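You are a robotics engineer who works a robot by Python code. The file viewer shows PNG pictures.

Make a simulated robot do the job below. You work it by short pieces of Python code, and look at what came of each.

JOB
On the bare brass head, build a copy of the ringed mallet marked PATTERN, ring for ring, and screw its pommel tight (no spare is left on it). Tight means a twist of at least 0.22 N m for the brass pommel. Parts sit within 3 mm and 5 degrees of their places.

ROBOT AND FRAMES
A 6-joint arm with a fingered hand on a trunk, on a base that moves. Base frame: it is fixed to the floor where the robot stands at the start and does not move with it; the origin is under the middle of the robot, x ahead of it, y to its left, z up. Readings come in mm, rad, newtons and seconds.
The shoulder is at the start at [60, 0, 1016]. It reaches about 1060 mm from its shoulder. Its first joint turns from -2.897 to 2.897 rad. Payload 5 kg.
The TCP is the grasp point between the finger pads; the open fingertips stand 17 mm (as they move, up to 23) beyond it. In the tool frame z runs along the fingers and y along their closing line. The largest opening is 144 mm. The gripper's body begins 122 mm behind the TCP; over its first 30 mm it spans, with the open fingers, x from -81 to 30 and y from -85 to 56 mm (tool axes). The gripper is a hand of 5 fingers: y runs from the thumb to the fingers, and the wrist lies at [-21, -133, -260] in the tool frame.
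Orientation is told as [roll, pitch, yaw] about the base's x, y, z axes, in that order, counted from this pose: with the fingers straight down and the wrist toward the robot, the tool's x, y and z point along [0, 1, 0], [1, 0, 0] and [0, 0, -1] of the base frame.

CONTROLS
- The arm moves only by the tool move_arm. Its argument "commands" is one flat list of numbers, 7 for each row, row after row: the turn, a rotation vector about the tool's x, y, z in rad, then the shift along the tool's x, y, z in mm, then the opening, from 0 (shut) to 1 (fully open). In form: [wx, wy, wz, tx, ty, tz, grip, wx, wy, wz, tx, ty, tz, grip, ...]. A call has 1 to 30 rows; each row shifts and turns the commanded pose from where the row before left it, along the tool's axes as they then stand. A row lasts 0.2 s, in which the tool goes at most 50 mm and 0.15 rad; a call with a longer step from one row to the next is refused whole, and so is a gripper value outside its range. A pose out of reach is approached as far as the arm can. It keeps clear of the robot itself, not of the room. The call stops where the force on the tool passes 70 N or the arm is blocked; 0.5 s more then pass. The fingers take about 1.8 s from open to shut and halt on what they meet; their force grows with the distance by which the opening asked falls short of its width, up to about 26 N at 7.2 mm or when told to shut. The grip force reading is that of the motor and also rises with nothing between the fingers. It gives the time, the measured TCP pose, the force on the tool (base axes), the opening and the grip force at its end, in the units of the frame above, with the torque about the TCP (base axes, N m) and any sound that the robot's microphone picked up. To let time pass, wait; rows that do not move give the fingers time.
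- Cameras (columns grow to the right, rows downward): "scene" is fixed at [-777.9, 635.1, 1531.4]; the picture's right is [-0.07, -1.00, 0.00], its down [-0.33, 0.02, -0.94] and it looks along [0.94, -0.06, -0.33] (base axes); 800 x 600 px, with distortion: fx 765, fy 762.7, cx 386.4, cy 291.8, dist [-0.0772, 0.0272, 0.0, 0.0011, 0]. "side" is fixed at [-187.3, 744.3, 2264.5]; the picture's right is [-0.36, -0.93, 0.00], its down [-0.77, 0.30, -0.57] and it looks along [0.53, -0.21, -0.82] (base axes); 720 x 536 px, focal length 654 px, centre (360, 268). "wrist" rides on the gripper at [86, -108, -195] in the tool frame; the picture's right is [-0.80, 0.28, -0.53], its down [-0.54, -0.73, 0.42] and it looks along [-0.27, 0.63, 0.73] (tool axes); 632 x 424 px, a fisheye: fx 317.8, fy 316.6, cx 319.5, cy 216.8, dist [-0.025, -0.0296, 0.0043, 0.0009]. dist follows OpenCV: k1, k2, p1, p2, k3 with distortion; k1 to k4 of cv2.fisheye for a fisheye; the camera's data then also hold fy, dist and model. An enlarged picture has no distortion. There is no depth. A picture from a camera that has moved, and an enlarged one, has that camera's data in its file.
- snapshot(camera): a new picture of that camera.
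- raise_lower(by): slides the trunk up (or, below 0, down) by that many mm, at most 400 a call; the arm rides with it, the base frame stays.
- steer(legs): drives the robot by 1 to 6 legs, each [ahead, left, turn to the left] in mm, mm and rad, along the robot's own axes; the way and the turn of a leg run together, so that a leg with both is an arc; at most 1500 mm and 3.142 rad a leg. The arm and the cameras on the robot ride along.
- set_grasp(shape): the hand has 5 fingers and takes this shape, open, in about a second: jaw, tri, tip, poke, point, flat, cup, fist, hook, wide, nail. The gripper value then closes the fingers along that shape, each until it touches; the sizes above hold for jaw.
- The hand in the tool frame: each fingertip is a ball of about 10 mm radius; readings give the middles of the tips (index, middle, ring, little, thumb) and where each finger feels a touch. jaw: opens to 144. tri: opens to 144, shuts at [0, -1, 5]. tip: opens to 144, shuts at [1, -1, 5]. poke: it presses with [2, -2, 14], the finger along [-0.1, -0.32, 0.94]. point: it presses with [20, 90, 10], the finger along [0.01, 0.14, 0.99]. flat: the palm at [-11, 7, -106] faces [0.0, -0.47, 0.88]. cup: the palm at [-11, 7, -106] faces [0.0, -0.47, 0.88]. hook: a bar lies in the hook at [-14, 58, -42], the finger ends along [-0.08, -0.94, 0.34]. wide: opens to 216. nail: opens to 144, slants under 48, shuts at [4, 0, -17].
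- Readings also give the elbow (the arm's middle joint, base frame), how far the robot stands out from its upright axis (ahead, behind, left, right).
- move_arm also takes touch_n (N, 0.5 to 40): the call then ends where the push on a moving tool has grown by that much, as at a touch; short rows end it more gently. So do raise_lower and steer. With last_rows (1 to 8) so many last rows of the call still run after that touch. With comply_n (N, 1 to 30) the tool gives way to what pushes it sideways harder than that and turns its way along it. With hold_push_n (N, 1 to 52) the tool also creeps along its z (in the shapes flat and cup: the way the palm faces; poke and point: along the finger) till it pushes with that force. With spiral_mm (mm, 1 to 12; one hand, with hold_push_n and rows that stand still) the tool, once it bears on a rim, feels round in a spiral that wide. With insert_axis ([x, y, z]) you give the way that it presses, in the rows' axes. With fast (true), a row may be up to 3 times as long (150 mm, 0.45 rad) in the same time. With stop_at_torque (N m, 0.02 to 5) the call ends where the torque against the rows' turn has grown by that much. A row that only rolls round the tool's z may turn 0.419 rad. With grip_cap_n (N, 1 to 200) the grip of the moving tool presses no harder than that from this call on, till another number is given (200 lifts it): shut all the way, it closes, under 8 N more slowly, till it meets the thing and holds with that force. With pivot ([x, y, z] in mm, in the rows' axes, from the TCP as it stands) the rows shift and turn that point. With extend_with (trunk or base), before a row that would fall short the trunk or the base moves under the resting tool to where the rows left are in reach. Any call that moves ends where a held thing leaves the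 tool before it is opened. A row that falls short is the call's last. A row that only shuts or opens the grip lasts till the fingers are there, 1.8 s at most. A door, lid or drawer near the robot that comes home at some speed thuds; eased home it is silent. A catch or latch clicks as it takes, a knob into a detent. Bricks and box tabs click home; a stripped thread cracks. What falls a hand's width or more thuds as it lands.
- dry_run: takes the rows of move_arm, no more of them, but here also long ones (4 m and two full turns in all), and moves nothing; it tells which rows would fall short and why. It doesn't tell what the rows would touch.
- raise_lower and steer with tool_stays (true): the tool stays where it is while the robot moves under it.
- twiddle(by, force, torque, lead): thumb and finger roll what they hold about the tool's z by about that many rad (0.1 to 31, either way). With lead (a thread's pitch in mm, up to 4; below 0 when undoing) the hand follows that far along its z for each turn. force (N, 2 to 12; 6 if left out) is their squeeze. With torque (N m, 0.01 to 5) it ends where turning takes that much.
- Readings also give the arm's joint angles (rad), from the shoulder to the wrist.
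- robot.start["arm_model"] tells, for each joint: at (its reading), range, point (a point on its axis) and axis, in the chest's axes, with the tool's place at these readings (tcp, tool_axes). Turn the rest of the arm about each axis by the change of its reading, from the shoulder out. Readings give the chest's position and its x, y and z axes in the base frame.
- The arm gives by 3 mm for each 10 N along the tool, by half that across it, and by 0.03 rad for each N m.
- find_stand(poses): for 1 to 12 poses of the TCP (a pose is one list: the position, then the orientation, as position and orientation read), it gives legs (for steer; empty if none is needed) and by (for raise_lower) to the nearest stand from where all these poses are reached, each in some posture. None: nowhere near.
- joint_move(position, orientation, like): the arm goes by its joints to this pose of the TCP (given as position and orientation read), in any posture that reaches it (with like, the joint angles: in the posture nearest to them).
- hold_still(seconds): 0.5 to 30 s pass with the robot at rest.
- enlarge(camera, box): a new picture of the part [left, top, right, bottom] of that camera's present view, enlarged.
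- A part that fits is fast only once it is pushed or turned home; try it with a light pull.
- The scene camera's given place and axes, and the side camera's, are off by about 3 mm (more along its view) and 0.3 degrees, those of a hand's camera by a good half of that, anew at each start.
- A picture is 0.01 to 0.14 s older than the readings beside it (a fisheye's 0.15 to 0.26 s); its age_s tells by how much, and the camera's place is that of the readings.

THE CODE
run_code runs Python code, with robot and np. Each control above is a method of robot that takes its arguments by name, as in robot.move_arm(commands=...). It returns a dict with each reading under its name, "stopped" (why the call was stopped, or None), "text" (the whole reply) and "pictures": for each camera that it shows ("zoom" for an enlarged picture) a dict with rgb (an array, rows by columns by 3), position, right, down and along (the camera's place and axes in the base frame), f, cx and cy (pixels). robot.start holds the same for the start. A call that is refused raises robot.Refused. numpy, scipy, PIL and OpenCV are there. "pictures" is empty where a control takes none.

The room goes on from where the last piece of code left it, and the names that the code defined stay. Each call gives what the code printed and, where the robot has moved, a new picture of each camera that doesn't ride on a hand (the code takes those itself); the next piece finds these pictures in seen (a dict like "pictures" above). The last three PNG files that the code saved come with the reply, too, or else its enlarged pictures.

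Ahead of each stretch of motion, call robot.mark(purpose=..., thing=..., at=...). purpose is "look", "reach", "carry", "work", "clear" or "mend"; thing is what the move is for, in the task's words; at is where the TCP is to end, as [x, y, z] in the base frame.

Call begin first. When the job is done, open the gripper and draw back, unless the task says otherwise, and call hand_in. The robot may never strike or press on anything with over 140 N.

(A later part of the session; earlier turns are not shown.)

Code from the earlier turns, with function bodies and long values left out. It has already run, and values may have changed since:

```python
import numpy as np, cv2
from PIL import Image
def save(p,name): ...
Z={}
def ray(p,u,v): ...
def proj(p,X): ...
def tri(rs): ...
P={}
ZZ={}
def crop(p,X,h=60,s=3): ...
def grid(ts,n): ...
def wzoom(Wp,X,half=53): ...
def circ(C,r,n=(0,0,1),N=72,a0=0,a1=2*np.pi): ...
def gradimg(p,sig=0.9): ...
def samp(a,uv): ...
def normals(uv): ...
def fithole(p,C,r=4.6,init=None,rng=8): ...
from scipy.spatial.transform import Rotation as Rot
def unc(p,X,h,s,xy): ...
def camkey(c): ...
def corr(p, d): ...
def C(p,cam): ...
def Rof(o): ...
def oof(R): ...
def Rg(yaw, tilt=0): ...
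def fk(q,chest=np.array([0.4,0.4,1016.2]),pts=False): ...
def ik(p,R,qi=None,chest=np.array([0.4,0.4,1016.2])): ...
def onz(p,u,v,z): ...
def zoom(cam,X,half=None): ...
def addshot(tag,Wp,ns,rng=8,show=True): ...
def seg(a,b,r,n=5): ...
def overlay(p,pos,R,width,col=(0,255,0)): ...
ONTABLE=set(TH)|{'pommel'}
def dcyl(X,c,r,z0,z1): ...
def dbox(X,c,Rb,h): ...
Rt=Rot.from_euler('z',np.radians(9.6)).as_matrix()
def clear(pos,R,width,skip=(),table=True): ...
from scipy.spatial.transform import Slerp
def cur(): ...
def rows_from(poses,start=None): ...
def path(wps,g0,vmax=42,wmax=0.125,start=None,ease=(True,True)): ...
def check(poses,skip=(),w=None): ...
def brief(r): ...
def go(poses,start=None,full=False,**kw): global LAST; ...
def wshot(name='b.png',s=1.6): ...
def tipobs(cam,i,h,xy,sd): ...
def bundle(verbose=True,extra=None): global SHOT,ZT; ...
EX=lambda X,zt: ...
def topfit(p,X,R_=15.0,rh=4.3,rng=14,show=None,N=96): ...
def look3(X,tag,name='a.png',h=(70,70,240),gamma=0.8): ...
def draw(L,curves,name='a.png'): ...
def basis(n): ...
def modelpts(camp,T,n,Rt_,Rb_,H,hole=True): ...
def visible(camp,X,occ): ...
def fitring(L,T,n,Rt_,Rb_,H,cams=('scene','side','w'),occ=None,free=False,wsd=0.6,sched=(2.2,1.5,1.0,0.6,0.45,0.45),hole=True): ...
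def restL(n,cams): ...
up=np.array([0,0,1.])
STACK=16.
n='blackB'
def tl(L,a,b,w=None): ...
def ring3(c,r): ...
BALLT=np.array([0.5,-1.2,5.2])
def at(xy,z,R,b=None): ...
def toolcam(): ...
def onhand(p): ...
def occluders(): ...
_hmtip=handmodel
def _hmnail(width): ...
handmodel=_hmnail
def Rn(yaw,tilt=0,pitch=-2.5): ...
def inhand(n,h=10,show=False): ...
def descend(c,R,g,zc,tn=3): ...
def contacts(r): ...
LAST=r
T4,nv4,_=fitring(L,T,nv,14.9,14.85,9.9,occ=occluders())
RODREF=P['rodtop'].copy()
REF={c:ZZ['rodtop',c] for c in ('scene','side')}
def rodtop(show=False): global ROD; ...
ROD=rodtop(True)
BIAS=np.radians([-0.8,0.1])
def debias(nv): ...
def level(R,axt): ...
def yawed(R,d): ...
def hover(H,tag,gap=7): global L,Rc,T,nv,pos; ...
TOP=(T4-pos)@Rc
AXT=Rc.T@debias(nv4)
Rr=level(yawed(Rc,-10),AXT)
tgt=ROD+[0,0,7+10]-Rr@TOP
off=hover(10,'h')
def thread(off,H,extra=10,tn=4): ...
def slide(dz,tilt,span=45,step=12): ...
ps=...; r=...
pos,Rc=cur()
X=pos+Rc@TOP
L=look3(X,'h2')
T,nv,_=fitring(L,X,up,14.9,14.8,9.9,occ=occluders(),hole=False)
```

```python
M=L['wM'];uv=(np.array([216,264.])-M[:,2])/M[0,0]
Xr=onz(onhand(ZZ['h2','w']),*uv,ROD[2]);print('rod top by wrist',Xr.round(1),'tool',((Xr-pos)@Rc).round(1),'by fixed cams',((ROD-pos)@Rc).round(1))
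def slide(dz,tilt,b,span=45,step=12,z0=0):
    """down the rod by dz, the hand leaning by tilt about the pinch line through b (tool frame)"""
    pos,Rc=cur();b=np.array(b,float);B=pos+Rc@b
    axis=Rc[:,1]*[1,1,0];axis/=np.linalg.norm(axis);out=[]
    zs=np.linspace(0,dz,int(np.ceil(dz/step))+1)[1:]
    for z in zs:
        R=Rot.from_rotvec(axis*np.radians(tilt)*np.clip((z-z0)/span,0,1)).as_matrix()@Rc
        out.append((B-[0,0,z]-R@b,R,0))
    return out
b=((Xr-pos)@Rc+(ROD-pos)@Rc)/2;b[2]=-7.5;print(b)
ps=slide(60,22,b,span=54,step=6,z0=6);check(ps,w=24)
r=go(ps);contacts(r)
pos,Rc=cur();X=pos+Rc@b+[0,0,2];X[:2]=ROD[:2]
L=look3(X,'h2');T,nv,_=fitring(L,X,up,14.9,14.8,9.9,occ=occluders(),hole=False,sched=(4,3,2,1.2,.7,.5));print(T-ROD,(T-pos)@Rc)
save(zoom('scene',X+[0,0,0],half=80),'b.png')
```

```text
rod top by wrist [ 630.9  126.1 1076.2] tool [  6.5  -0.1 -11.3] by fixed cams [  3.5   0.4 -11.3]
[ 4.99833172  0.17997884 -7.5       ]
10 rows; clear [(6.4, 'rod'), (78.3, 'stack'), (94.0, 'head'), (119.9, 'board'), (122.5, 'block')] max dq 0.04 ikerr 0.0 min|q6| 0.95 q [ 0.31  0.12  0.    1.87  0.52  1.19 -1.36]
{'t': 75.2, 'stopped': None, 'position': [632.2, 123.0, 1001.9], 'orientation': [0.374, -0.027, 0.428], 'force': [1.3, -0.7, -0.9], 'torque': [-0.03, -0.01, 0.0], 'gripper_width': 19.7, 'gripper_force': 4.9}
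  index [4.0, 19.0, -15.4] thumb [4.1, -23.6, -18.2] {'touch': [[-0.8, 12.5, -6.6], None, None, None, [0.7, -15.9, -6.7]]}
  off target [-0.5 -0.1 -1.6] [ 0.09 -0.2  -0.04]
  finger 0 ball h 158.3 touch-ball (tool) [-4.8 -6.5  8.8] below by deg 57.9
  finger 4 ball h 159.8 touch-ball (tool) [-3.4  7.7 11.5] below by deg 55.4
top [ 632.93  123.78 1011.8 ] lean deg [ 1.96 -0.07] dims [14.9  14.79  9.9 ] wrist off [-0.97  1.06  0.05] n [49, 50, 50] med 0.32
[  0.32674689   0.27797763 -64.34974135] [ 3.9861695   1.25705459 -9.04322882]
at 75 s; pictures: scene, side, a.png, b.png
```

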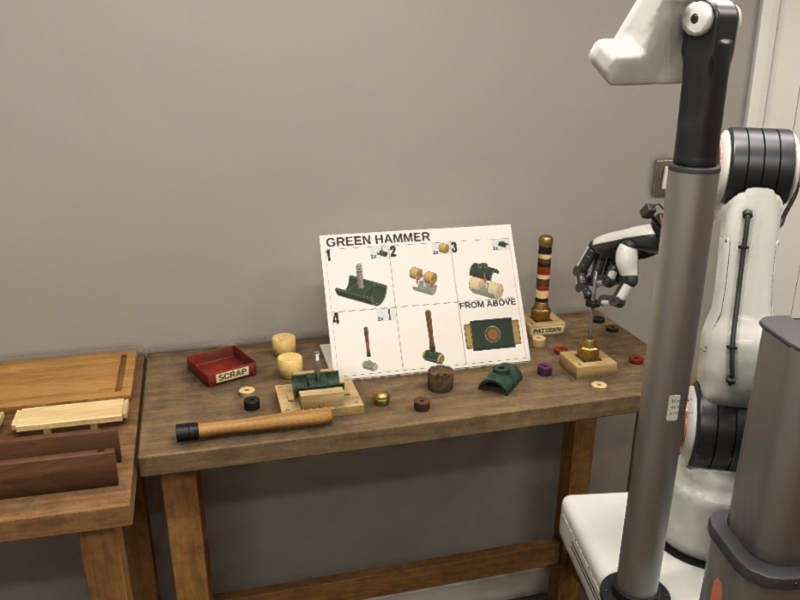

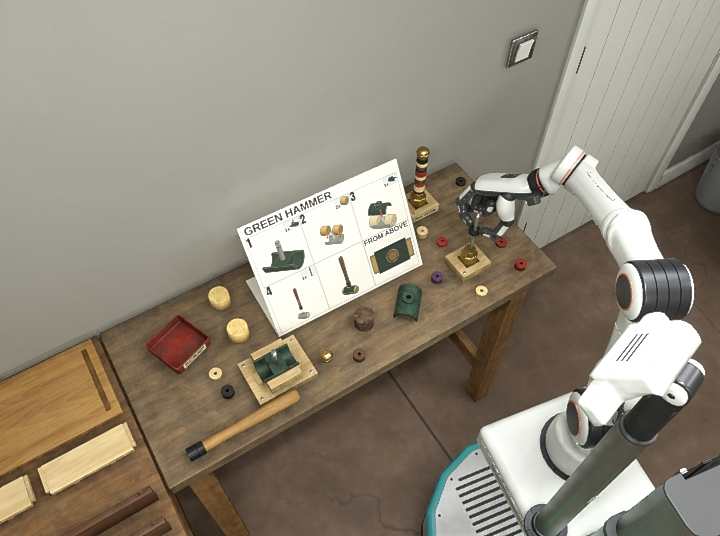

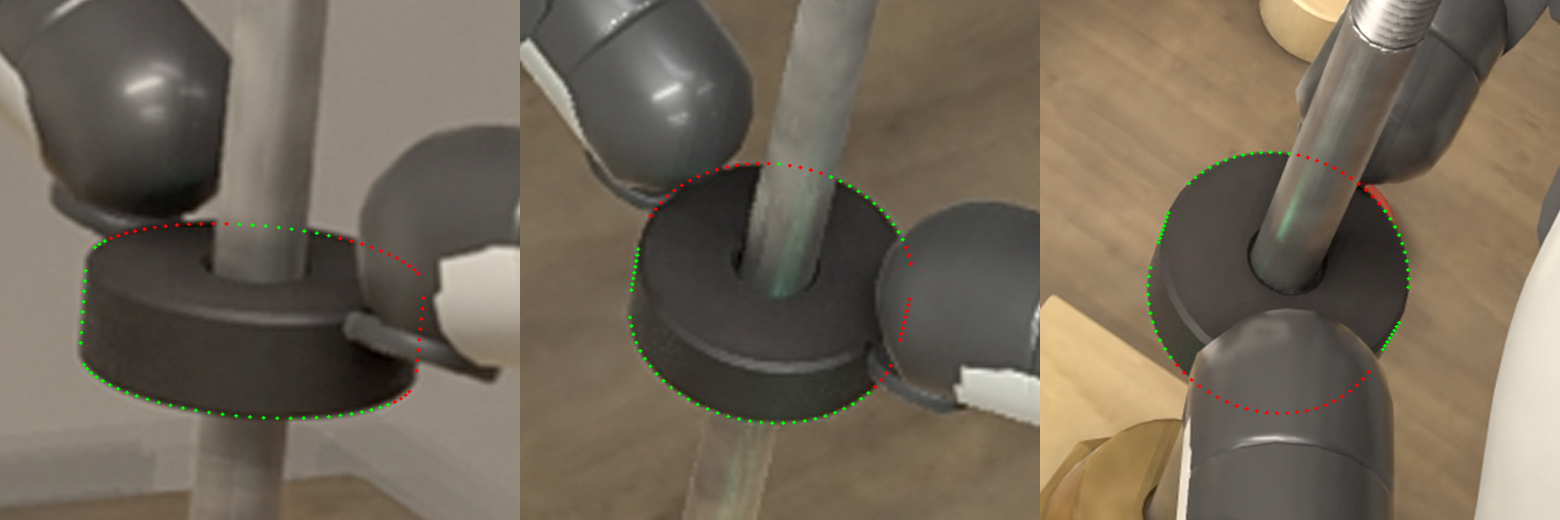

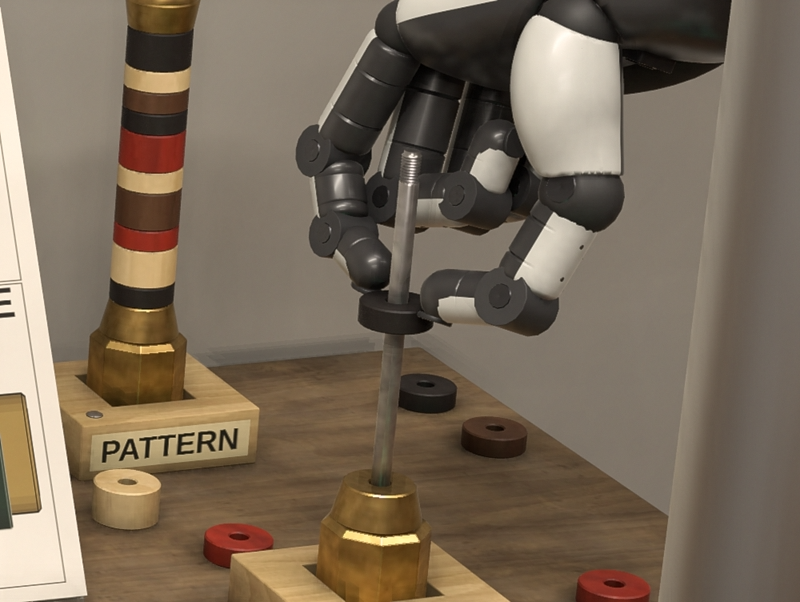

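```python
HEAD=916.3
dz=T[2]-(HEAD+26)
ps=path([(pos-[0,0,dz-0.3],Rc,0)],0,vmax=15)
r=go(ps);contacts(r)
pos,Rc=cur();X=np.array([*ROD[:2],HEAD+26])
L=look3(X,'h2');T,nv,_=fitring(L,X,up,14.9,14.8,9.9,occ=occluders(),hole=False,sched=(3,2,1.2,.7,.5));print(T-X)
w=C(ZZ['pb','w0'],'w0');sd_=C(ZZ['pb','side'],'side');sc_=C(ZZ['pb','scene'],'scene');w=corr(w,SHOT['w0'])
FR=tri([ray(w,459,425),ray(sd_,456,256),ray(sc_,511,311)])[0];FL=tri([ray(w,331,353),ray(sc_,296,334)])[0];BR=tri([ray(w,503,374),ray(sc_,423,241)])[0]
PATT=tri([ray(w,453,68),ray(C(Z['sd1'],'side'),197,45),ray(C(Z['sc1'],'scene'),235,48)])[0]
bBR=tri([ray(w,113,432),ray(sc_,301,538)])[0];bTR=tri([ray(C(Z['sc1'],'scene'),130,15),ray(C(Z['sd1'],'side'),111,75)])[0]
print(FR.round(1),FL.round(1),BR.round(1),PATT.round(1),bBR.round(1),bTR.round(1))
bu=(bTR-bBR)/np.linalg.norm(bTR-bBR);bv=Rt[:,1];bn=np.cross(bu,bv);PB=(FL+BR)/2
P['pommel']=tri([ray(C(Z['sc3'],'scene'),207,305),ray(C(Z['sd2'],'side'),408,187)])[0];print(P['pommel'])
PLUG=tri([ray(C(Z['sc3'],'scene'),502,197),ray(C(Z['sd2'],'side'),522,75)])[0];BOLT=tri([ray(C(Z['sc4'],'scene'),652,143),ray(C(Z['sd2'],'side'),251,183)])[0]
SHELL=tri([ray(C(Z['sc1'],'scene'),103,441),ray(C(Z['sd1'],'side'),151,511)])[0];print(PLUG,BOLT,SHELL)
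def clear(pos,R,width,skip=(),table=True):
    S=handmodel(width);X=pos+S[:,:3]@R.T;rr=S[:,3];D={}
    D['rod']=dcyl(X,ROD,4,900,ROD[2]);D['head']=dcyl(X,ROD,24,860,HEAD)
    if STACK>0: D['stack']=dcyl(X,ROD,15,900,HEAD+STACK)
    D['block']=dbox(X,np.array([632.3,123,873.5]),Rt,np.array([39,45,14.5]))
    D['pattern']=dcyl(X,PATT,16,860,1062);D['ppommel']=dcyl(X,PATT,18,1062,1090);D['phead']=dcyl(X,PATT,24,860,HEAD)
    D['pblock']=dbox(X,np.array([*PB[:2],873.5]),Rt,np.array([39,44.5,14.5]))
    D['board']=dbox(X,(bBR+bTR)/2+bv*210,np.stack([bu,bv,bn],1),np.array([151,210,3]))
    D['plug']=dcyl(X,PLUG,27,856,PLUG[2]);D['shell']=dcyl(X,SHELL,52,856,SHELL[2])
    D['jig']=dbox(X,np.array([*BOLT[:2],869]),Rt,np.array([57,75,9]));D['vice']=dbox(X,np.array([*BOLT[:2],890]),Rt,np.array([45,50,25]));D['bolt']=dcyl(X,BOLT,7,860,BOLT[2])
    for n in ONTABLE: D[n]=dcyl(X,P[n],18 if n=='pommel' else 15,850,P[n][2])
    out={k:float((v-rr).min()) for k,v in D.items() if k not in skip}
    if table: out['table']=float((X[:,2]-rr-ZT)[S[:,2]<-35].min())
    return sorted([(round(v,1),k) for k,v in out.items()])
STACK=26.
handmodel=_hmtip
for tilt in [0,10,25]:
    for yaw in [-25,-20,-15,-10,-5,0,5,10,15]:
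        R=Rg(yaw,tilt);p_=at(P['creamthick'],ZT+14,R,BALLT)
        print('  ',tilt,yaw,clear(p_,R,37,skip=['creamthick'])[:4])
handmodel=_hmnail
```

```text
{'t': 77.0, 'stopped': None, 'position': [633.5, 122.3, 934.3], 'orientation': [0.374, -0.027, 0.428], 'force': [-0.2, -0.5, -0.3], 'torque': [-0.04, -0.02, 0.03], 'gripper_width': 17.9, 'gripper_force': 2.7}
  index [3.5, 17.9, -14.0] thumb [4.1, -23.7, -17.1] {'touch': [[0.1, 12.2, -7.1], None, None, None, [-0.2, -16.5, -5.3]]}
  off target [ 1.3 -0.7  1.6] [-0. -0.  0.]
  finger 0 ball h 89.2 touch-ball (tool) [-3.4 -5.7  6.9] below by deg 54.7
  finger 4 ball h 91.2 touch-ball (tool) [-4.3  7.2 11.8] below by deg 58.6
top [633.17 123.73 942.06] lean deg [0.04 0.24] dims [14.9  14.79  9.9 ] wrist off [-1.65  1.66  0.1 ] n [53, 52, 51] med 0.48
[ 0.56040057  0.22869492 -0.23814194]
[826.9 114.3 888. ] [812.4 201.5 886.7] [902.9 127.6 888.5] [ 858.   165.2 1088.5] [675.5 231.9 864.3] [ 820.8  256.6 1125. ]
[512.34749592 556.94245759 885.94395913]
[566.27742622 438.50158656 901.78462402] [517.87671936 675.67970204 966.01895941] [577.20337505 316.20750342 896.91063542]
   0 -25 [(3.1, 'board'), (6.4, 'pblock'), (15.3, 'phead'), (20.2, 'pattern')]
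   0 -20 [(5.0, 'pblock'), (6.6, 'board'), (14.9, 'phead'), (20.3, 'pattern')]
   0 -15 [(3.7, 'pblock'), (10.2, 'board'), (15.1, 'phead'), (20.8, 'pattern')]
   0 -10 [(2.8, 'pblock'), (14.0, 'board'), (16.0, 'phead'), (20.3, 'pattern')]
   0 -5 [(2.0, 'pblock'), (16.4, 'rod'), (16.9, 'phead'), (17.8, 'board')]
   0 0 [(1.5, 'pblock'), (9.6, 'rod'), (16.3, 'phead'), (16.5, 'redthinB')]
   0 5 [(1.2, 'pblock'), (4.2, 'rod'), (14.3, 'pattern'), (14.5, 'redthinB')]
   0 10 [(0.4, 'rod'), (1.2, 'pblock'), (10.9, 'pattern'), (12.7, 'redthinB')]
   0 15 [(-1.4, 'rod'), (1.4, 'pblock'), (7.9, 'pattern'), (11.1, 'redthinB')]
   10 -25 [(8.2, 'pblock'), (14.6, 'rod'), (17.8, 'phead'), (18.7, 'board')]
   10 -20 [(5.8, 'rod'), (6.5, 'pblock'), (16.1, 'phead'), (22.7, 'board')]
   10 -15 [(-1.6, 'rod'), (5.0, 'pblock'), (15.0, 'phead'), (22.0, 'pattern')]
   10 -10 [(-7.1, 'rod'), (3.7, 'pblock'), (14.5, 'phead'), (20.2, 'pattern')]
   10 -5 [(-10.3, 'rod'), (2.7, 'pblock'), (14.6, 'phead'), (18.5, 'redthinB')]
   10 0 [(-10.8, 'rod'), (1.9, 'pblock'), (13.5, 'phead'), (16.4, 'redthinB')]
   10 5 [(-9.8, 'rod'), (1.4, 'pblock'), (12.0, 'phead'), (14.2, 'pattern')]
   10 10 [(-6.1, 'rod'), (1.1, 'pblock'), (9.9, 'phead'), (11.0, 'pattern')]
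   10 15 [(-0.1, 'rod'), (1.0, 'pblock'), (6.6, 'phead'), (8.0, 'pattern')]
   25 -25 [(-37.7, 'rod'), (10.3, 'pblock'), (23.2, 'phead'), (25.9, 'redthinB')]
   25 -20 [(-40.6, 'rod'), (8.5, 'pblock'), (19.9, 'phead'), (23.4, 'redthinB')]
   25 -15 [(-27.5, 'rod'), (6.5, 'pblock'), (16.9, 'phead'), (20.8, 'redthinB')]
   25 -10 [(-18.1, 'rod'), (4.8, 'pblock'), (14.4, 'phead'), (18.4, 'redthinB')]
   25 -5 [(-10.0, 'rod'), (3.3, 'pblock'), (12.4, 'phead'), (16.2, 'redthinB')]
   25 0 [(0.1, 'rod'), (2.1, 'pblock'), (11.0, 'phead'), (14.1, 'redthinB')]
   25 5 [(1.1, 'pblock'), (8.5, 'phead'), (11.4, 'rod'), (12.2, 'redthinB')]
   25 10 [(0.4, 'pblock'), (5.3, 'phead'), (10.6, 'redthinB'), (11.0, 'pattern')]
   25 15 [(-0.1, 'pblock'), (2.8, 'phead'), (7.0, 'pattern'), (9.3, 'redthinB')]
at 77 s; pictures: scene, side, a.png
```

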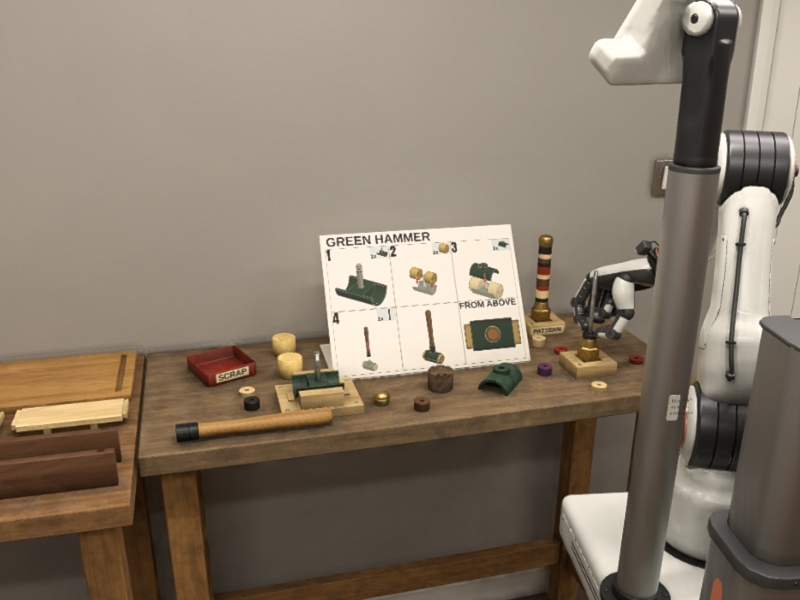

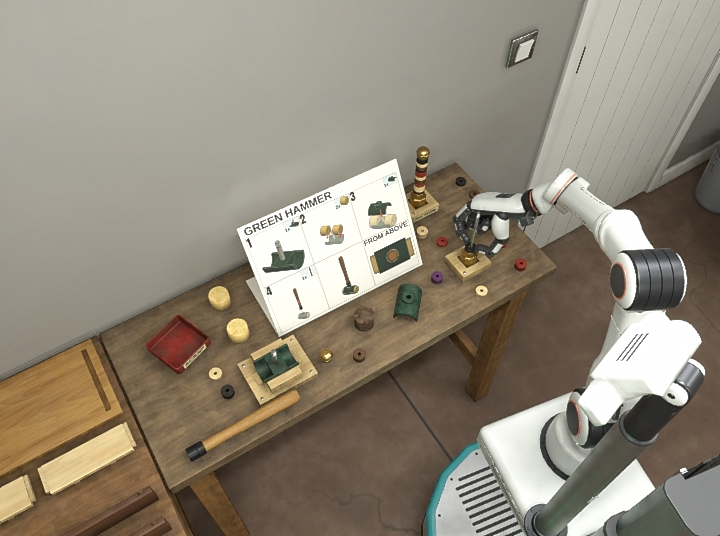

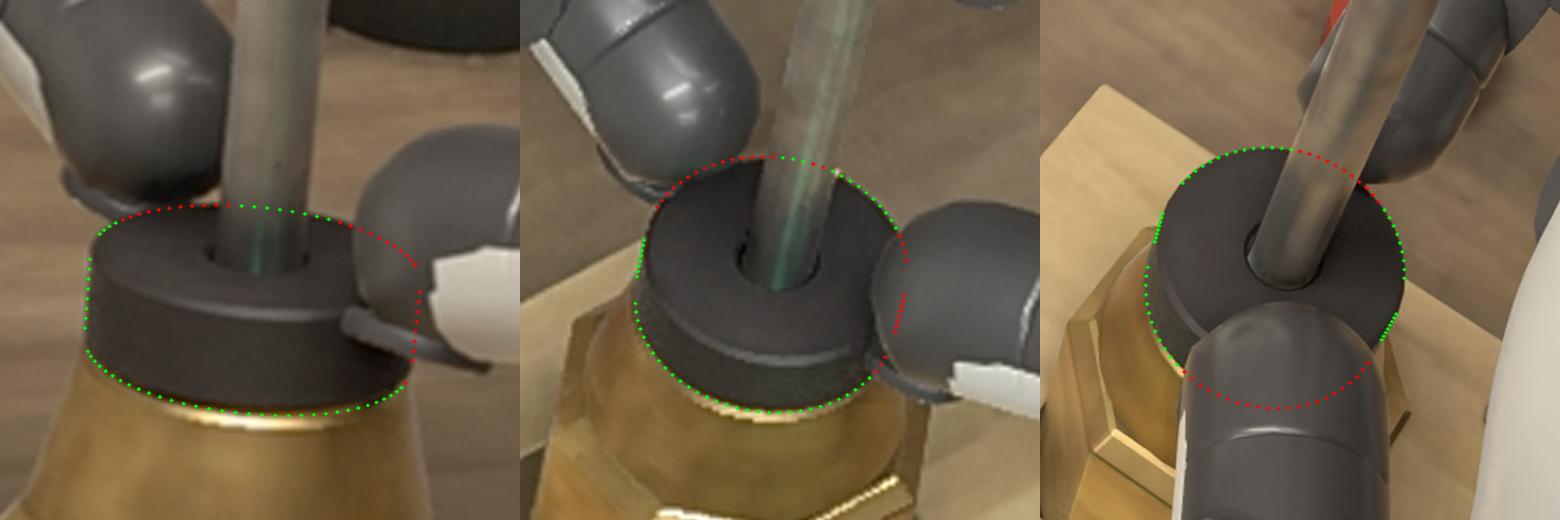

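```python
handmodel=_hmtip
for pitch in [0,-3,-6]:
  for yaw in [-16,-12,-8]:
    R=Rn(yaw,0,pitch);p_=at(P['creamthick'],ZT+14.5,R,BALLT);print(pitch,yaw,clear(p_,R,37,skip=['creamthick'])[:4])
handmodel=_hmnail
pos,Rc=cur();lat=Rc[:,0]*[1,1,0];lat/=np.linalg.norm(lat)
robot.mark(purpose='clear',thing='thin black ring (1st ring) on the rod',at=[725,55,965])
ps=path([(pos-lat*42+[0,0,6],Rc,0.29),(np.array([725,55,965.]),Rg(0,6),0.5)],0.29,vmax=32)
check(ps,skip=['stack'])
r=go([(pos,Rc,0.29)]+ps)
robot.mark(purpose='reach',thing='thick cream ring (2nd ring)',at=[768,191,880])
r=robot.set_grasp(shape='tip');LAST=r;brief(r)
handmodel=_hmtip;BALL=BALLT
```

```text
0 -16 [(4.2, 'pblock'), (9.6, 'board'), (15.2, 'phead'), (20.6, 'pattern')]
0 -12 [(3.4, 'pblock'), (12.6, 'board'), (15.7, 'phead'), (21.1, 'pattern')]
0 -8 [(2.7, 'pblock'), (15.6, 'board'), (16.6, 'phead'), (19.6, 'pattern')]
-3 -16 [(5.8, 'pblock'), (8.4, 'board'), (18.4, 'phead'), (23.5, 'redthinB')]
-3 -12 [(4.9, 'pblock'), (11.8, 'board'), (18.9, 'phead'), (21.7, 'redthinB')]
-3 -8 [(4.2, 'pblock'), (15.2, 'board'), (18.4, 'rod'), (19.7, 'phead')]
-6 -16 [(6.4, 'pblock'), (7.6, 'board'), (21.8, 'phead'), (23.4, 'redthinB')]
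-6 -12 [(5.6, 'pblock'), (11.3, 'board'), (21.5, 'redthinB'), (22.2, 'phead')]
-6 -8 [(4.8, 'pblock'), (15.0, 'board'), (17.4, 'rod'), (19.7, 'redthinB')]
8 rows; clear [(17.2, 'rod'), (23.8, 'head'), (49.0, 'block'), (72.4, 'redthinA'), (79.8, 'redthinB')] max dq 0.23 ikerr 0.0 min|q6| 0.64 q [ 0.2   0.19  0.    1.81  0.23  0.64 -0.61]
{'t': 80.5, 'stopped': None, 'position': [724.8, 57.2, 966.2], 'orientation': [0.105, 0.005, 0.001], 'force': [0.1, 0.0, -0.3], 'torque': [0.04, 0.02, 0.04], 'gripper_width': 72.2, 'gripper_force': 0.1}
  index [-1.3, 45.4, 6.3] thumb [0.2, -47.6, 4.3] {}
  off target [-0.2  2.2  1.2] [0.02 0.29 0.06]
{'t': 81.4, 'stopped': None, 'position': [724.7, 57.3, 966.3], 'orientation': [0.105, 0.005, 0.001], 'force': [-0.9, -0.1, 0.5], 'torque': [0.02, 0.01, 0.01], 'gripper_width': 131.9, 'gripper_force': 0.0}
  index [0.8, 81.6, 3.6] thumb [0.2, -81.5, 2.8] {}
at 82 s; pictures: scene, side
```

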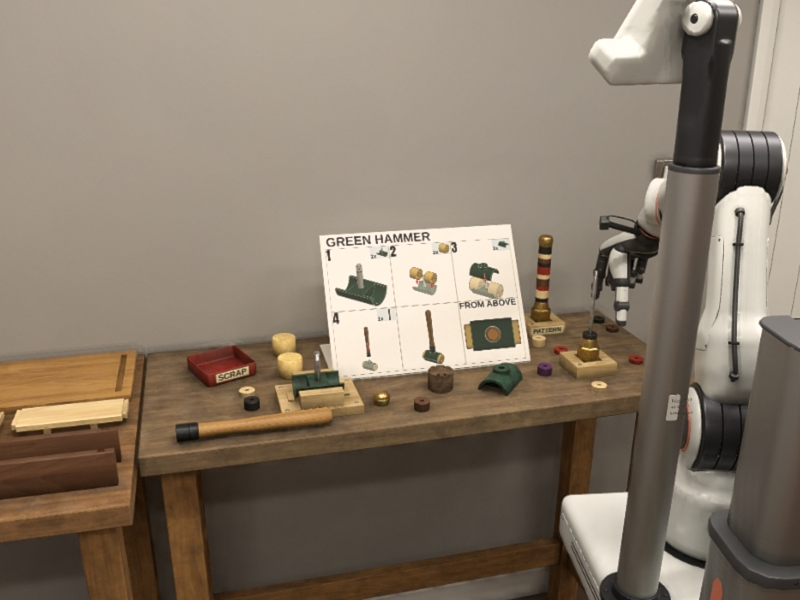

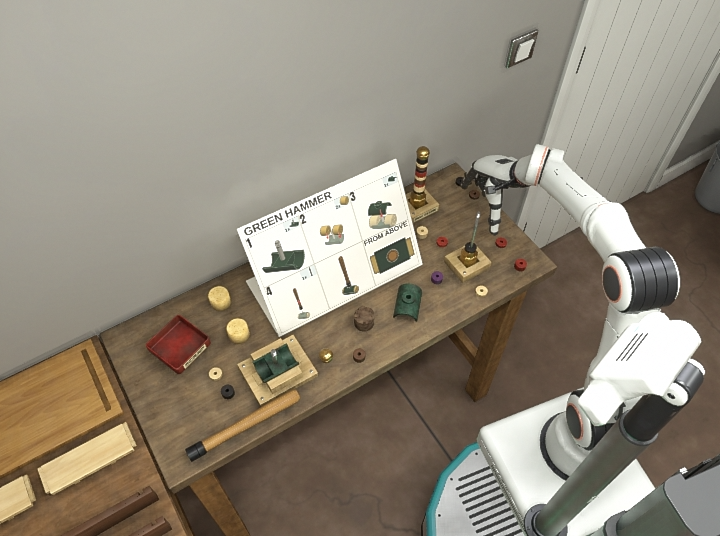

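```python
def check(poses,skip=(),w=None):
    worst={};q=np.array(LAST['joint angles']);ch=np.array(LAST['chest position']);dq=0;emax=0;q5=9
    pv=cur();wd=LAST['gripper_width']
    for p,R,g in poses:
        for t in (0.33,0.66,1):
            wd+=np.clip(max(g*144,24)-wd,-4.5,4.5)
            Ri=Slerp([0,1],Rot.from_matrix([pv[1],R]))(t).as_matrix()
            for v,k in clear(pv[0]+(p-pv[0])*t,Ri,w if w else wd,skip): worst[k]=min(worst.get(k,999),v)
        pv=(p,R)
        q2,e=ik(p,R,q,ch);dq=max(dq,np.abs(q2-q).max());q=q2;emax=max(emax,e);q5=min(q5,abs(q[5]))
    ws=sorted([(v,k) for k,v in worst.items()])
    print(len(poses),'rows; clear',ws[:5],'max dq',round(dq,2),'ikerr',round(emax,1),'min|q6|',round(q5,2),'q',q.round(2),'end width',round(wd))
    return ws[0][0] if emax<1 else -99
n='creamthick';R=Rn(-11,0,-4);g=37/144
pre=at(P[n][:2]+[-3,0],ZT+42,R)
ps=path([(np.array([752,85,962.]),Rn(-3,3,-1),g),(np.array([760,160,945.]),Rn(-9,0,-3),g),(pre,R,g)],g,vmax=22)
if check(ps,skip=[n])>6:
    r=go(ps)
    Xw=inhand(n)
    pos,Rc=cur();save(zoom('side',pos+[0,0,40],half=75),'a.png');save(zoom('scene',pos+[-60,0,100],half=110),'c.png')
```

```text
10 rows; clear [(15.7, 'pblock'), (21.1, 'board'), (22.8, 'rod'), (28.0, 'pattern'), (29.5, 'ppommel')] max dq 0.2 ikerr 0.0 min|q6| 0.47 q [-0.18  0.31  0.    1.81 -0.76  0.47  0.77] end width 37
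{'t': 86.1, 'stopped': None, 'position': [765.1, 188.9, 905.3], 'orientation': [-0.007, -0.07, -0.188], 'force': [0.0, -0.1, -0.4], 'torque': [-0.01, 0.02, -0.02], 'gripper_width': 36.6, 'gripper_force': 0.2}
  index [0.5, 29.0, 5.2] thumb [-0.3, -30.3, 5.4] {}
  off target [-0.7 -1.8 -1.9] [-0.39  0.07  0.2 ]
seen [767.9 191.7 877.9] vs [768.1 191.3 877.9] 4.37 0.48
at 86 s; pictures: scene, side, b.png, a.png, c.png
```

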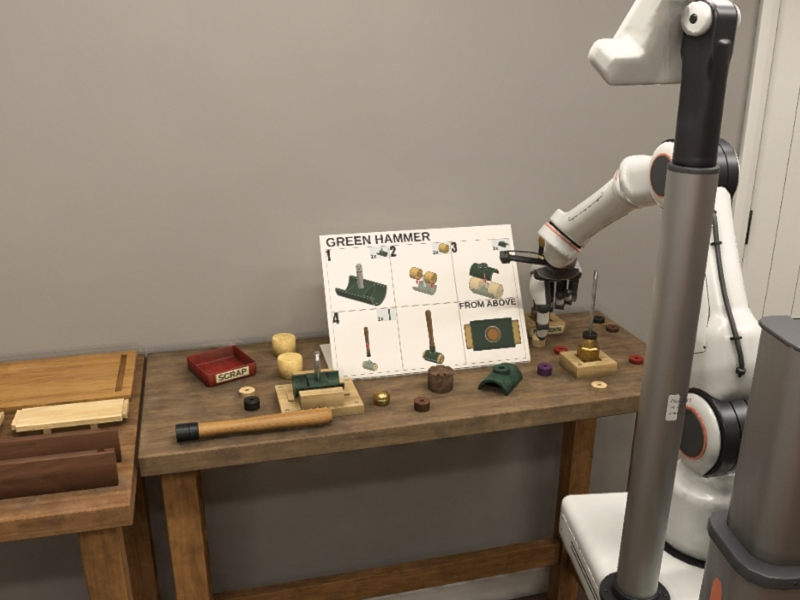

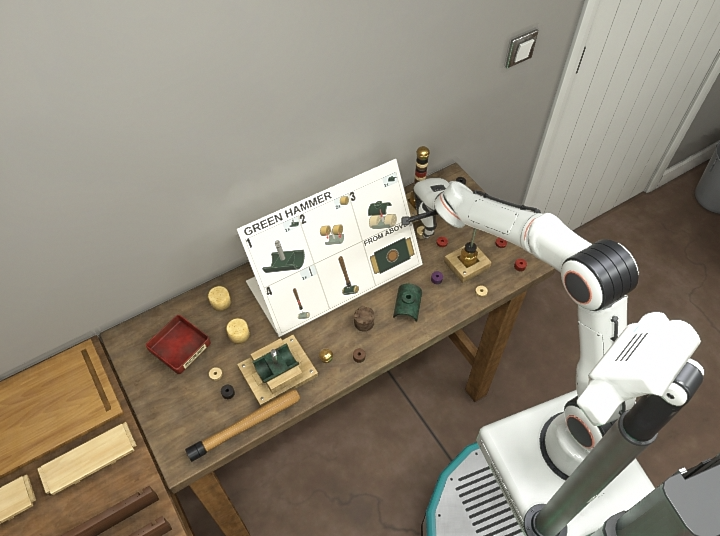

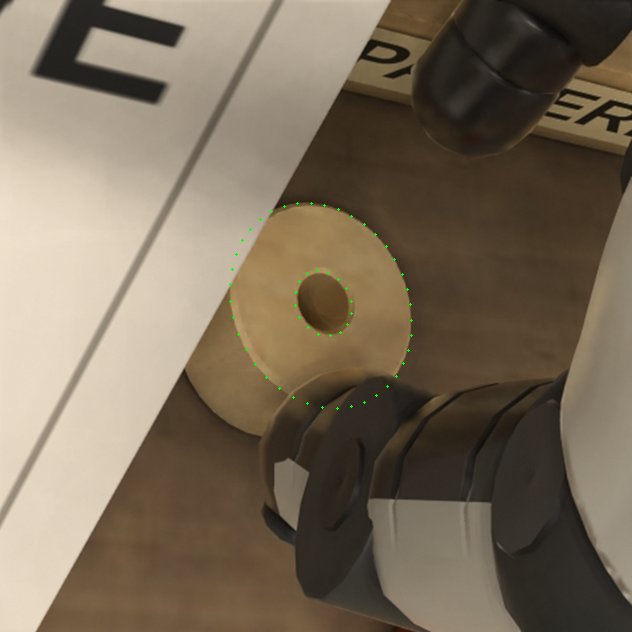

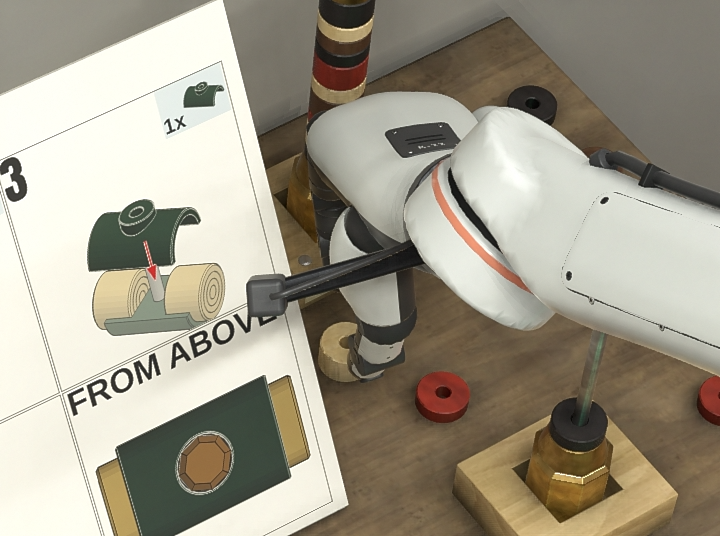

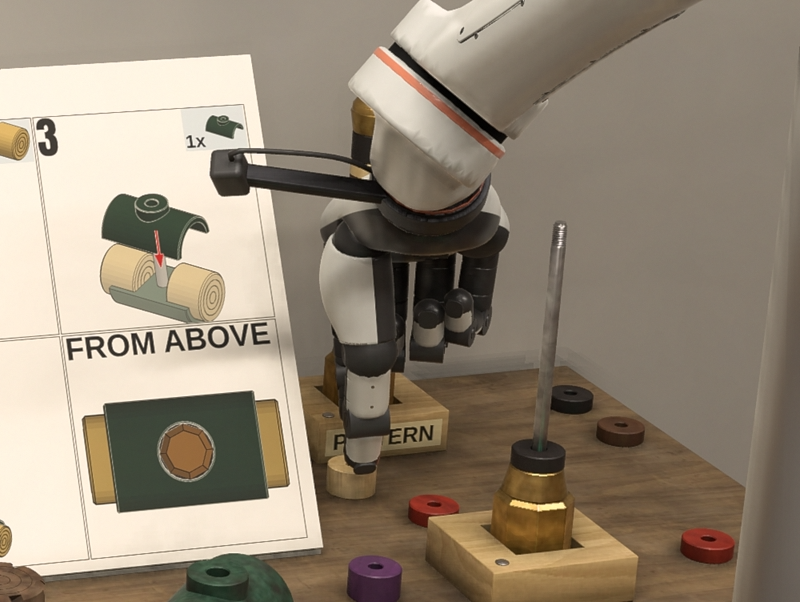

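```python
R=Rn(-11,0,-2)
r=descend((Xw+P[n])/2+[-0.7,0,0],R,g,13.5,tn=2.5);contacts(r)
pos,Rc=cur();hb=(pos+Rc@BALL)[2]-ZT;print('ball',(pos+Rc@BALL-[*P[n][:2],ZT]).round(1))
if hb<16.5:
    r=robot.move_arm(commands=[0,0,0,0,0,0,0.0],grip_cap_n=8);LAST=r;brief(r);contacts(r)
Xw=inhand(n)
pos,Rc=cur();print(((Xw-pos)@Rc).round(1))
```

```text
{'t': 87.9, 'stopped': "stopped in row 5: the force on the tool changed by as much as was asked; the commanded pose now lies on the row's line, as far along as the tool got", 'position': [768.9, 190.1, 886.1], 'orientation': [-0.001, -0.036, -0.197], 'force': [-0.5, 0.3, 0.5], 'torque': [0.01, -0.02, 0.0], 'gripper_width': 34.1, 'gripper_force': 0.0}
  index [-0.3, 27.9, 6.0] thumb [-0.3, -30.3, 5.4] {'touch': [[3.8, 43.3, -1.9], None, None, None, None]}
  off target [ 0.7 -0.8 12.9] [-0.07 -0.05 -0.29]
  finger 0 ball h 21.2 touch-ball (tool) [ 4.1 15.4 -7.9] below by deg -28.3
  no touch 4
ball [-0.1 -0.6 20.9]
seen [769.4 190.5 877.9] vs [768.1 191.3 877.9] 4.37 0.43
[0.5 0.1 8.2]
at 88 s; pictures: scene, side, b.png
```

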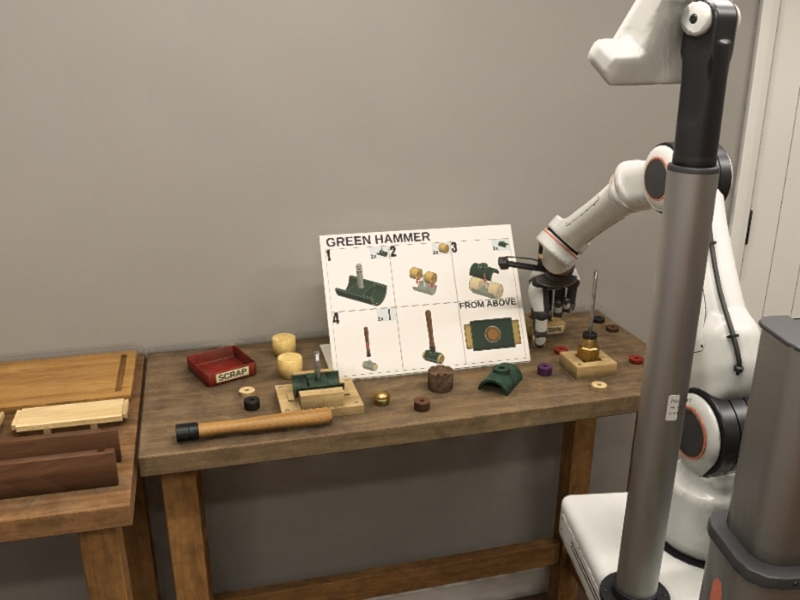

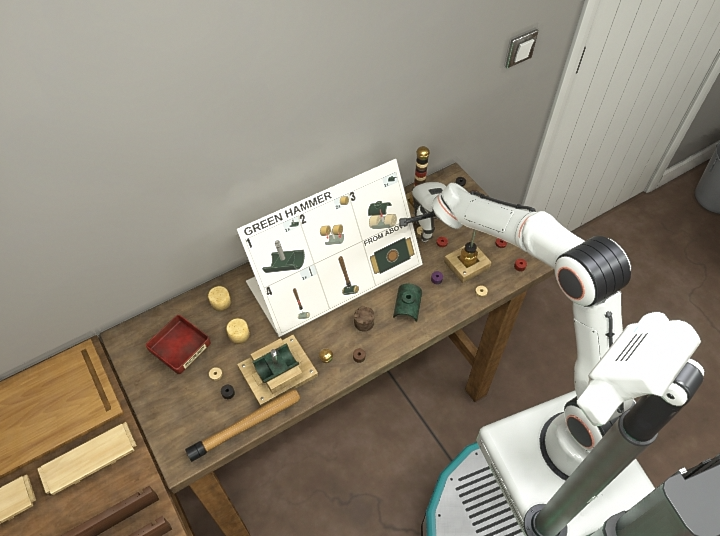

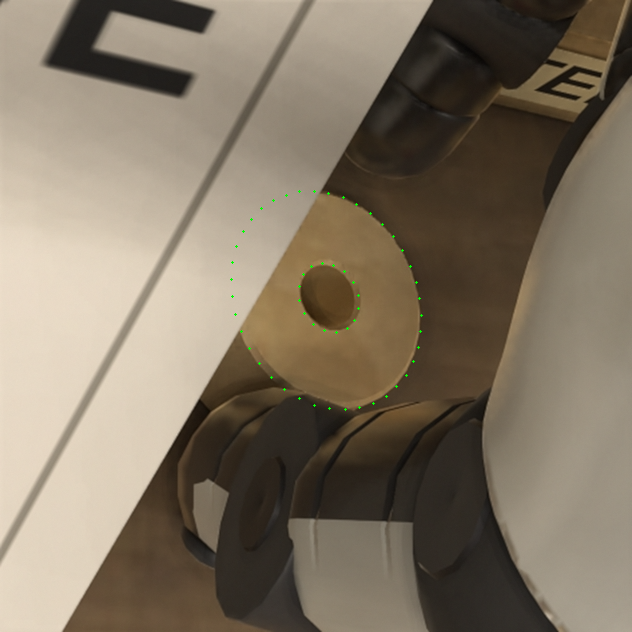

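```python
pos,Rc=cur();fw=Rc[:,1]*[1,1,0];fw/=np.linalg.norm(fw)
p1=pos-fw*3.4
r=go([(p1+[0,0,-0.5],Rc,g),(p1+[0,0,-3],Rc,g),(p1+[0,0,-5.5],Rc,g),(p1+[0,0,-7],Rc,g)],touch_n=3);contacts(r)
pos,Rc=cur();hb=(pos+Rc@BALL)[2]-ZT;print('ball',(pos+Rc@BALL-[*P[n][:2],ZT]).round(1))
if hb<16.5:
    r=robot.move_arm(commands=[0,0,0,0,0,0,0.0],grip_cap_n=8);LAST=r;brief(r);contacts(r)
P[n]=P[n]-fw*2
Xw=inhand(n)
pos,Rc=cur();print(((Xw-pos)@Rc).round(1))
```

```text
{'t': 89.4, 'stopped': "stopped in row 4: the force on the tool changed by as much as was asked; the commanded pose now lies on the row's line, as far along as the tool got", 'position': [765.8, 191.7, 879.7], 'orientation': [0.0, -0.039, -0.195], 'force': [-1.9, 0.4, 0.9], 'torque': [0.0, -0.07, -0.05], 'gripper_width': 35.1, 'gripper_force': 0.2}
  index [-0.3, 27.9, 6.0] thumb [-0.3, -30.3, 5.4] {}
  off target [0.2 0.9 0.6] [ 0.02 -0.18  0.12]
  no touch 0
  no touch 4
ball [-3.1  1.  14.5]
{'t': 90.7, 'stopped': None, 'position': [765.9, 192.1, 879.4], 'orientation': [-0.001, -0.036, -0.196], 'force': [1.1, 0.6, -0.2], 'torque': [0.0, 0.01, -0.03], 'gripper_width': 21.6, 'gripper_force': 7.9}
  index [1.1, 20.2, 6.4] thumb [-0.6, -22.6, 3.6] {'touch': [[1.4, 12.7, 6.7], None, None, None, [0.6, -15.2, 5.3]]}
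  finger 0 ball h 13.8 touch-ball (tool) [ 0.3 -7.5  0.3] below by deg 4.4
  finger 4 ball h 15.1 touch-ball (tool) [1.2 7.4 1.7] below by deg 10.7
seen [767.5 192.3 877.9] vs [766.1 191.7 877.9] 4.37 0.42
[0.5 1.4 1.5]
at 91 s; pictures: scene, side, b.png
```

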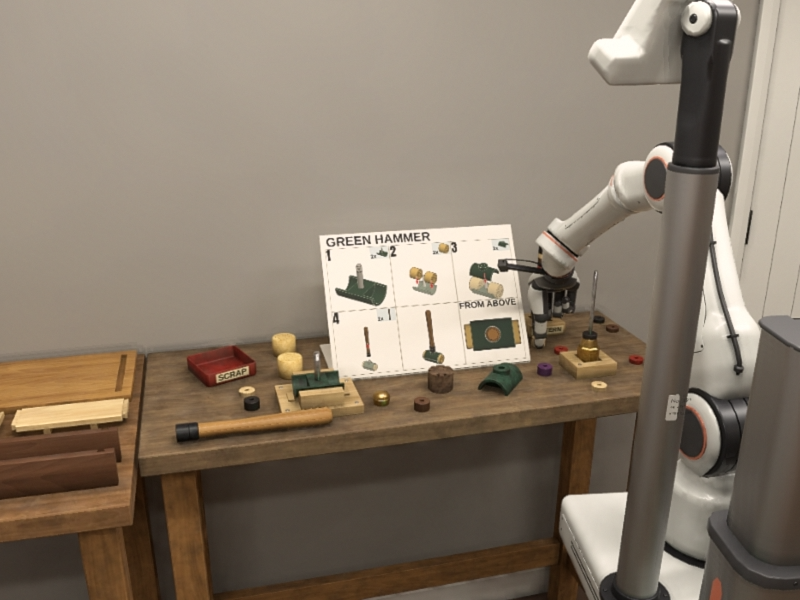

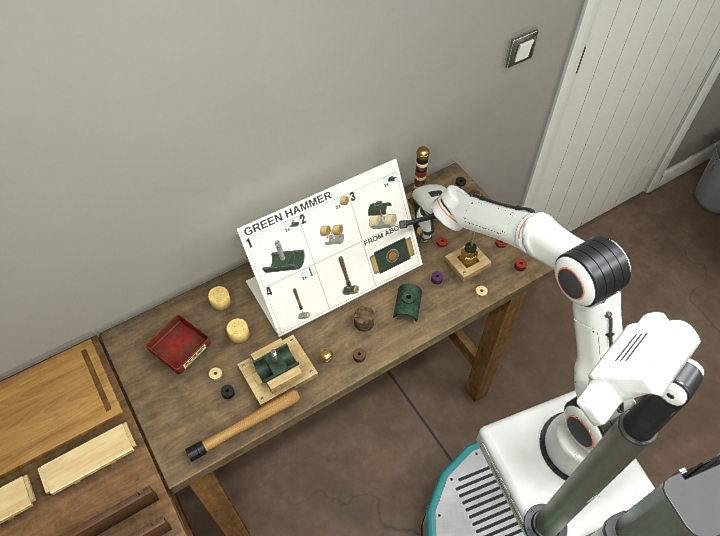

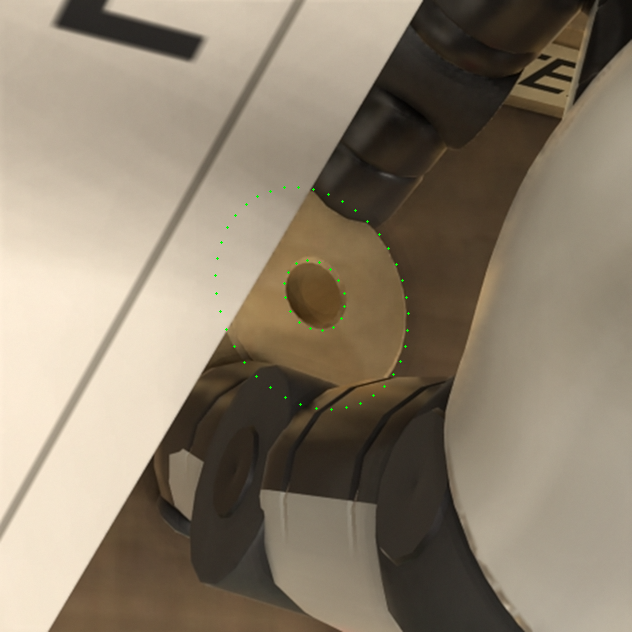

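```python
TOP=(Xw-pos)@Rc;TOP[1]=0.0;AXT=Rc.T@up;ONTABLE.discard(n);H=18
Rr=yawed(Rc,31);tgt=ROD+[0,0,21+H]-Rr@TOP
ps=path([(pos+[-2,-1,30],Rc,0),(pos+[-20,-14,140],yawed(Rc,3),0),(np.array([700,150,tgt[2]+2]),yawed(Rc,18),0),(tgt,Rr,0)],0,vmax=36)
robot.mark(purpose='carry',thing='thick cream ring (2nd ring) onto the rod',at=[float(x) for x in [*ROD[:2],HEAD+46]])
if check(ps[1:],w=24)>3:
    r=go(ps);contacts(r)
    ROD=rodtop();off=hover(H,'h')
```

```text
11 rows; clear [(15.5, 'board'), (16.1, 'pblock'), (25.1, 'rod'), (26.2, 'redthinB'), (28.6, 'pattern')] max dq 0.25 ikerr 0.0 min|q6| 0.54 q [ 0.13 -0.14  0.    1.8   0.1   1.04 -0.9 ] end width 24
{'t': 93.8, 'stopped': None, 'position': [632.7, 121.9, 1119.3], 'orientation': [0.002, -0.041, 0.346], 'force': [-0.2, -0.6, 0.1], 'torque': [-0.01, 0.04, 0.01], 'gripper_width': 22.1, 'gripper_force': 7.9}
  index [1.2, 20.9, 5.8] thumb [1.4, -22.6, 3.5] {'touch': [[0.1, 12.5, 6.1], None, None, None, [0.9, -14.4, 4.1]]}
  off target [-0.  -1.1  2.6] [ 0.26 -0.21  0.06]
  finger 0 ball h 254.5 touch-ball (tool) [-1.1 -8.4  0.3] below by deg 4.4
  finger 4 ball h 255.0 touch-ball (tool) [-0.5  8.2  0.6] below by deg 1.8
  rod scene [-2.2 -0.4] 0.78  rod side [-1.6 -0. ] 0.97  shift [0.27 0.62] res [0.26]
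top [ 633.39  121.89 1117.07] lean deg [ 0.2  -0.65] dims [14.92 14.81 17.9 ] wrist off [ 0.47  1.07 -0.18] n [51, 78, 68] med 0.36
rod - ring bottom [ -0.59   1.59 -22.92]
at 94 s; pictures: scene, side, a.png
```

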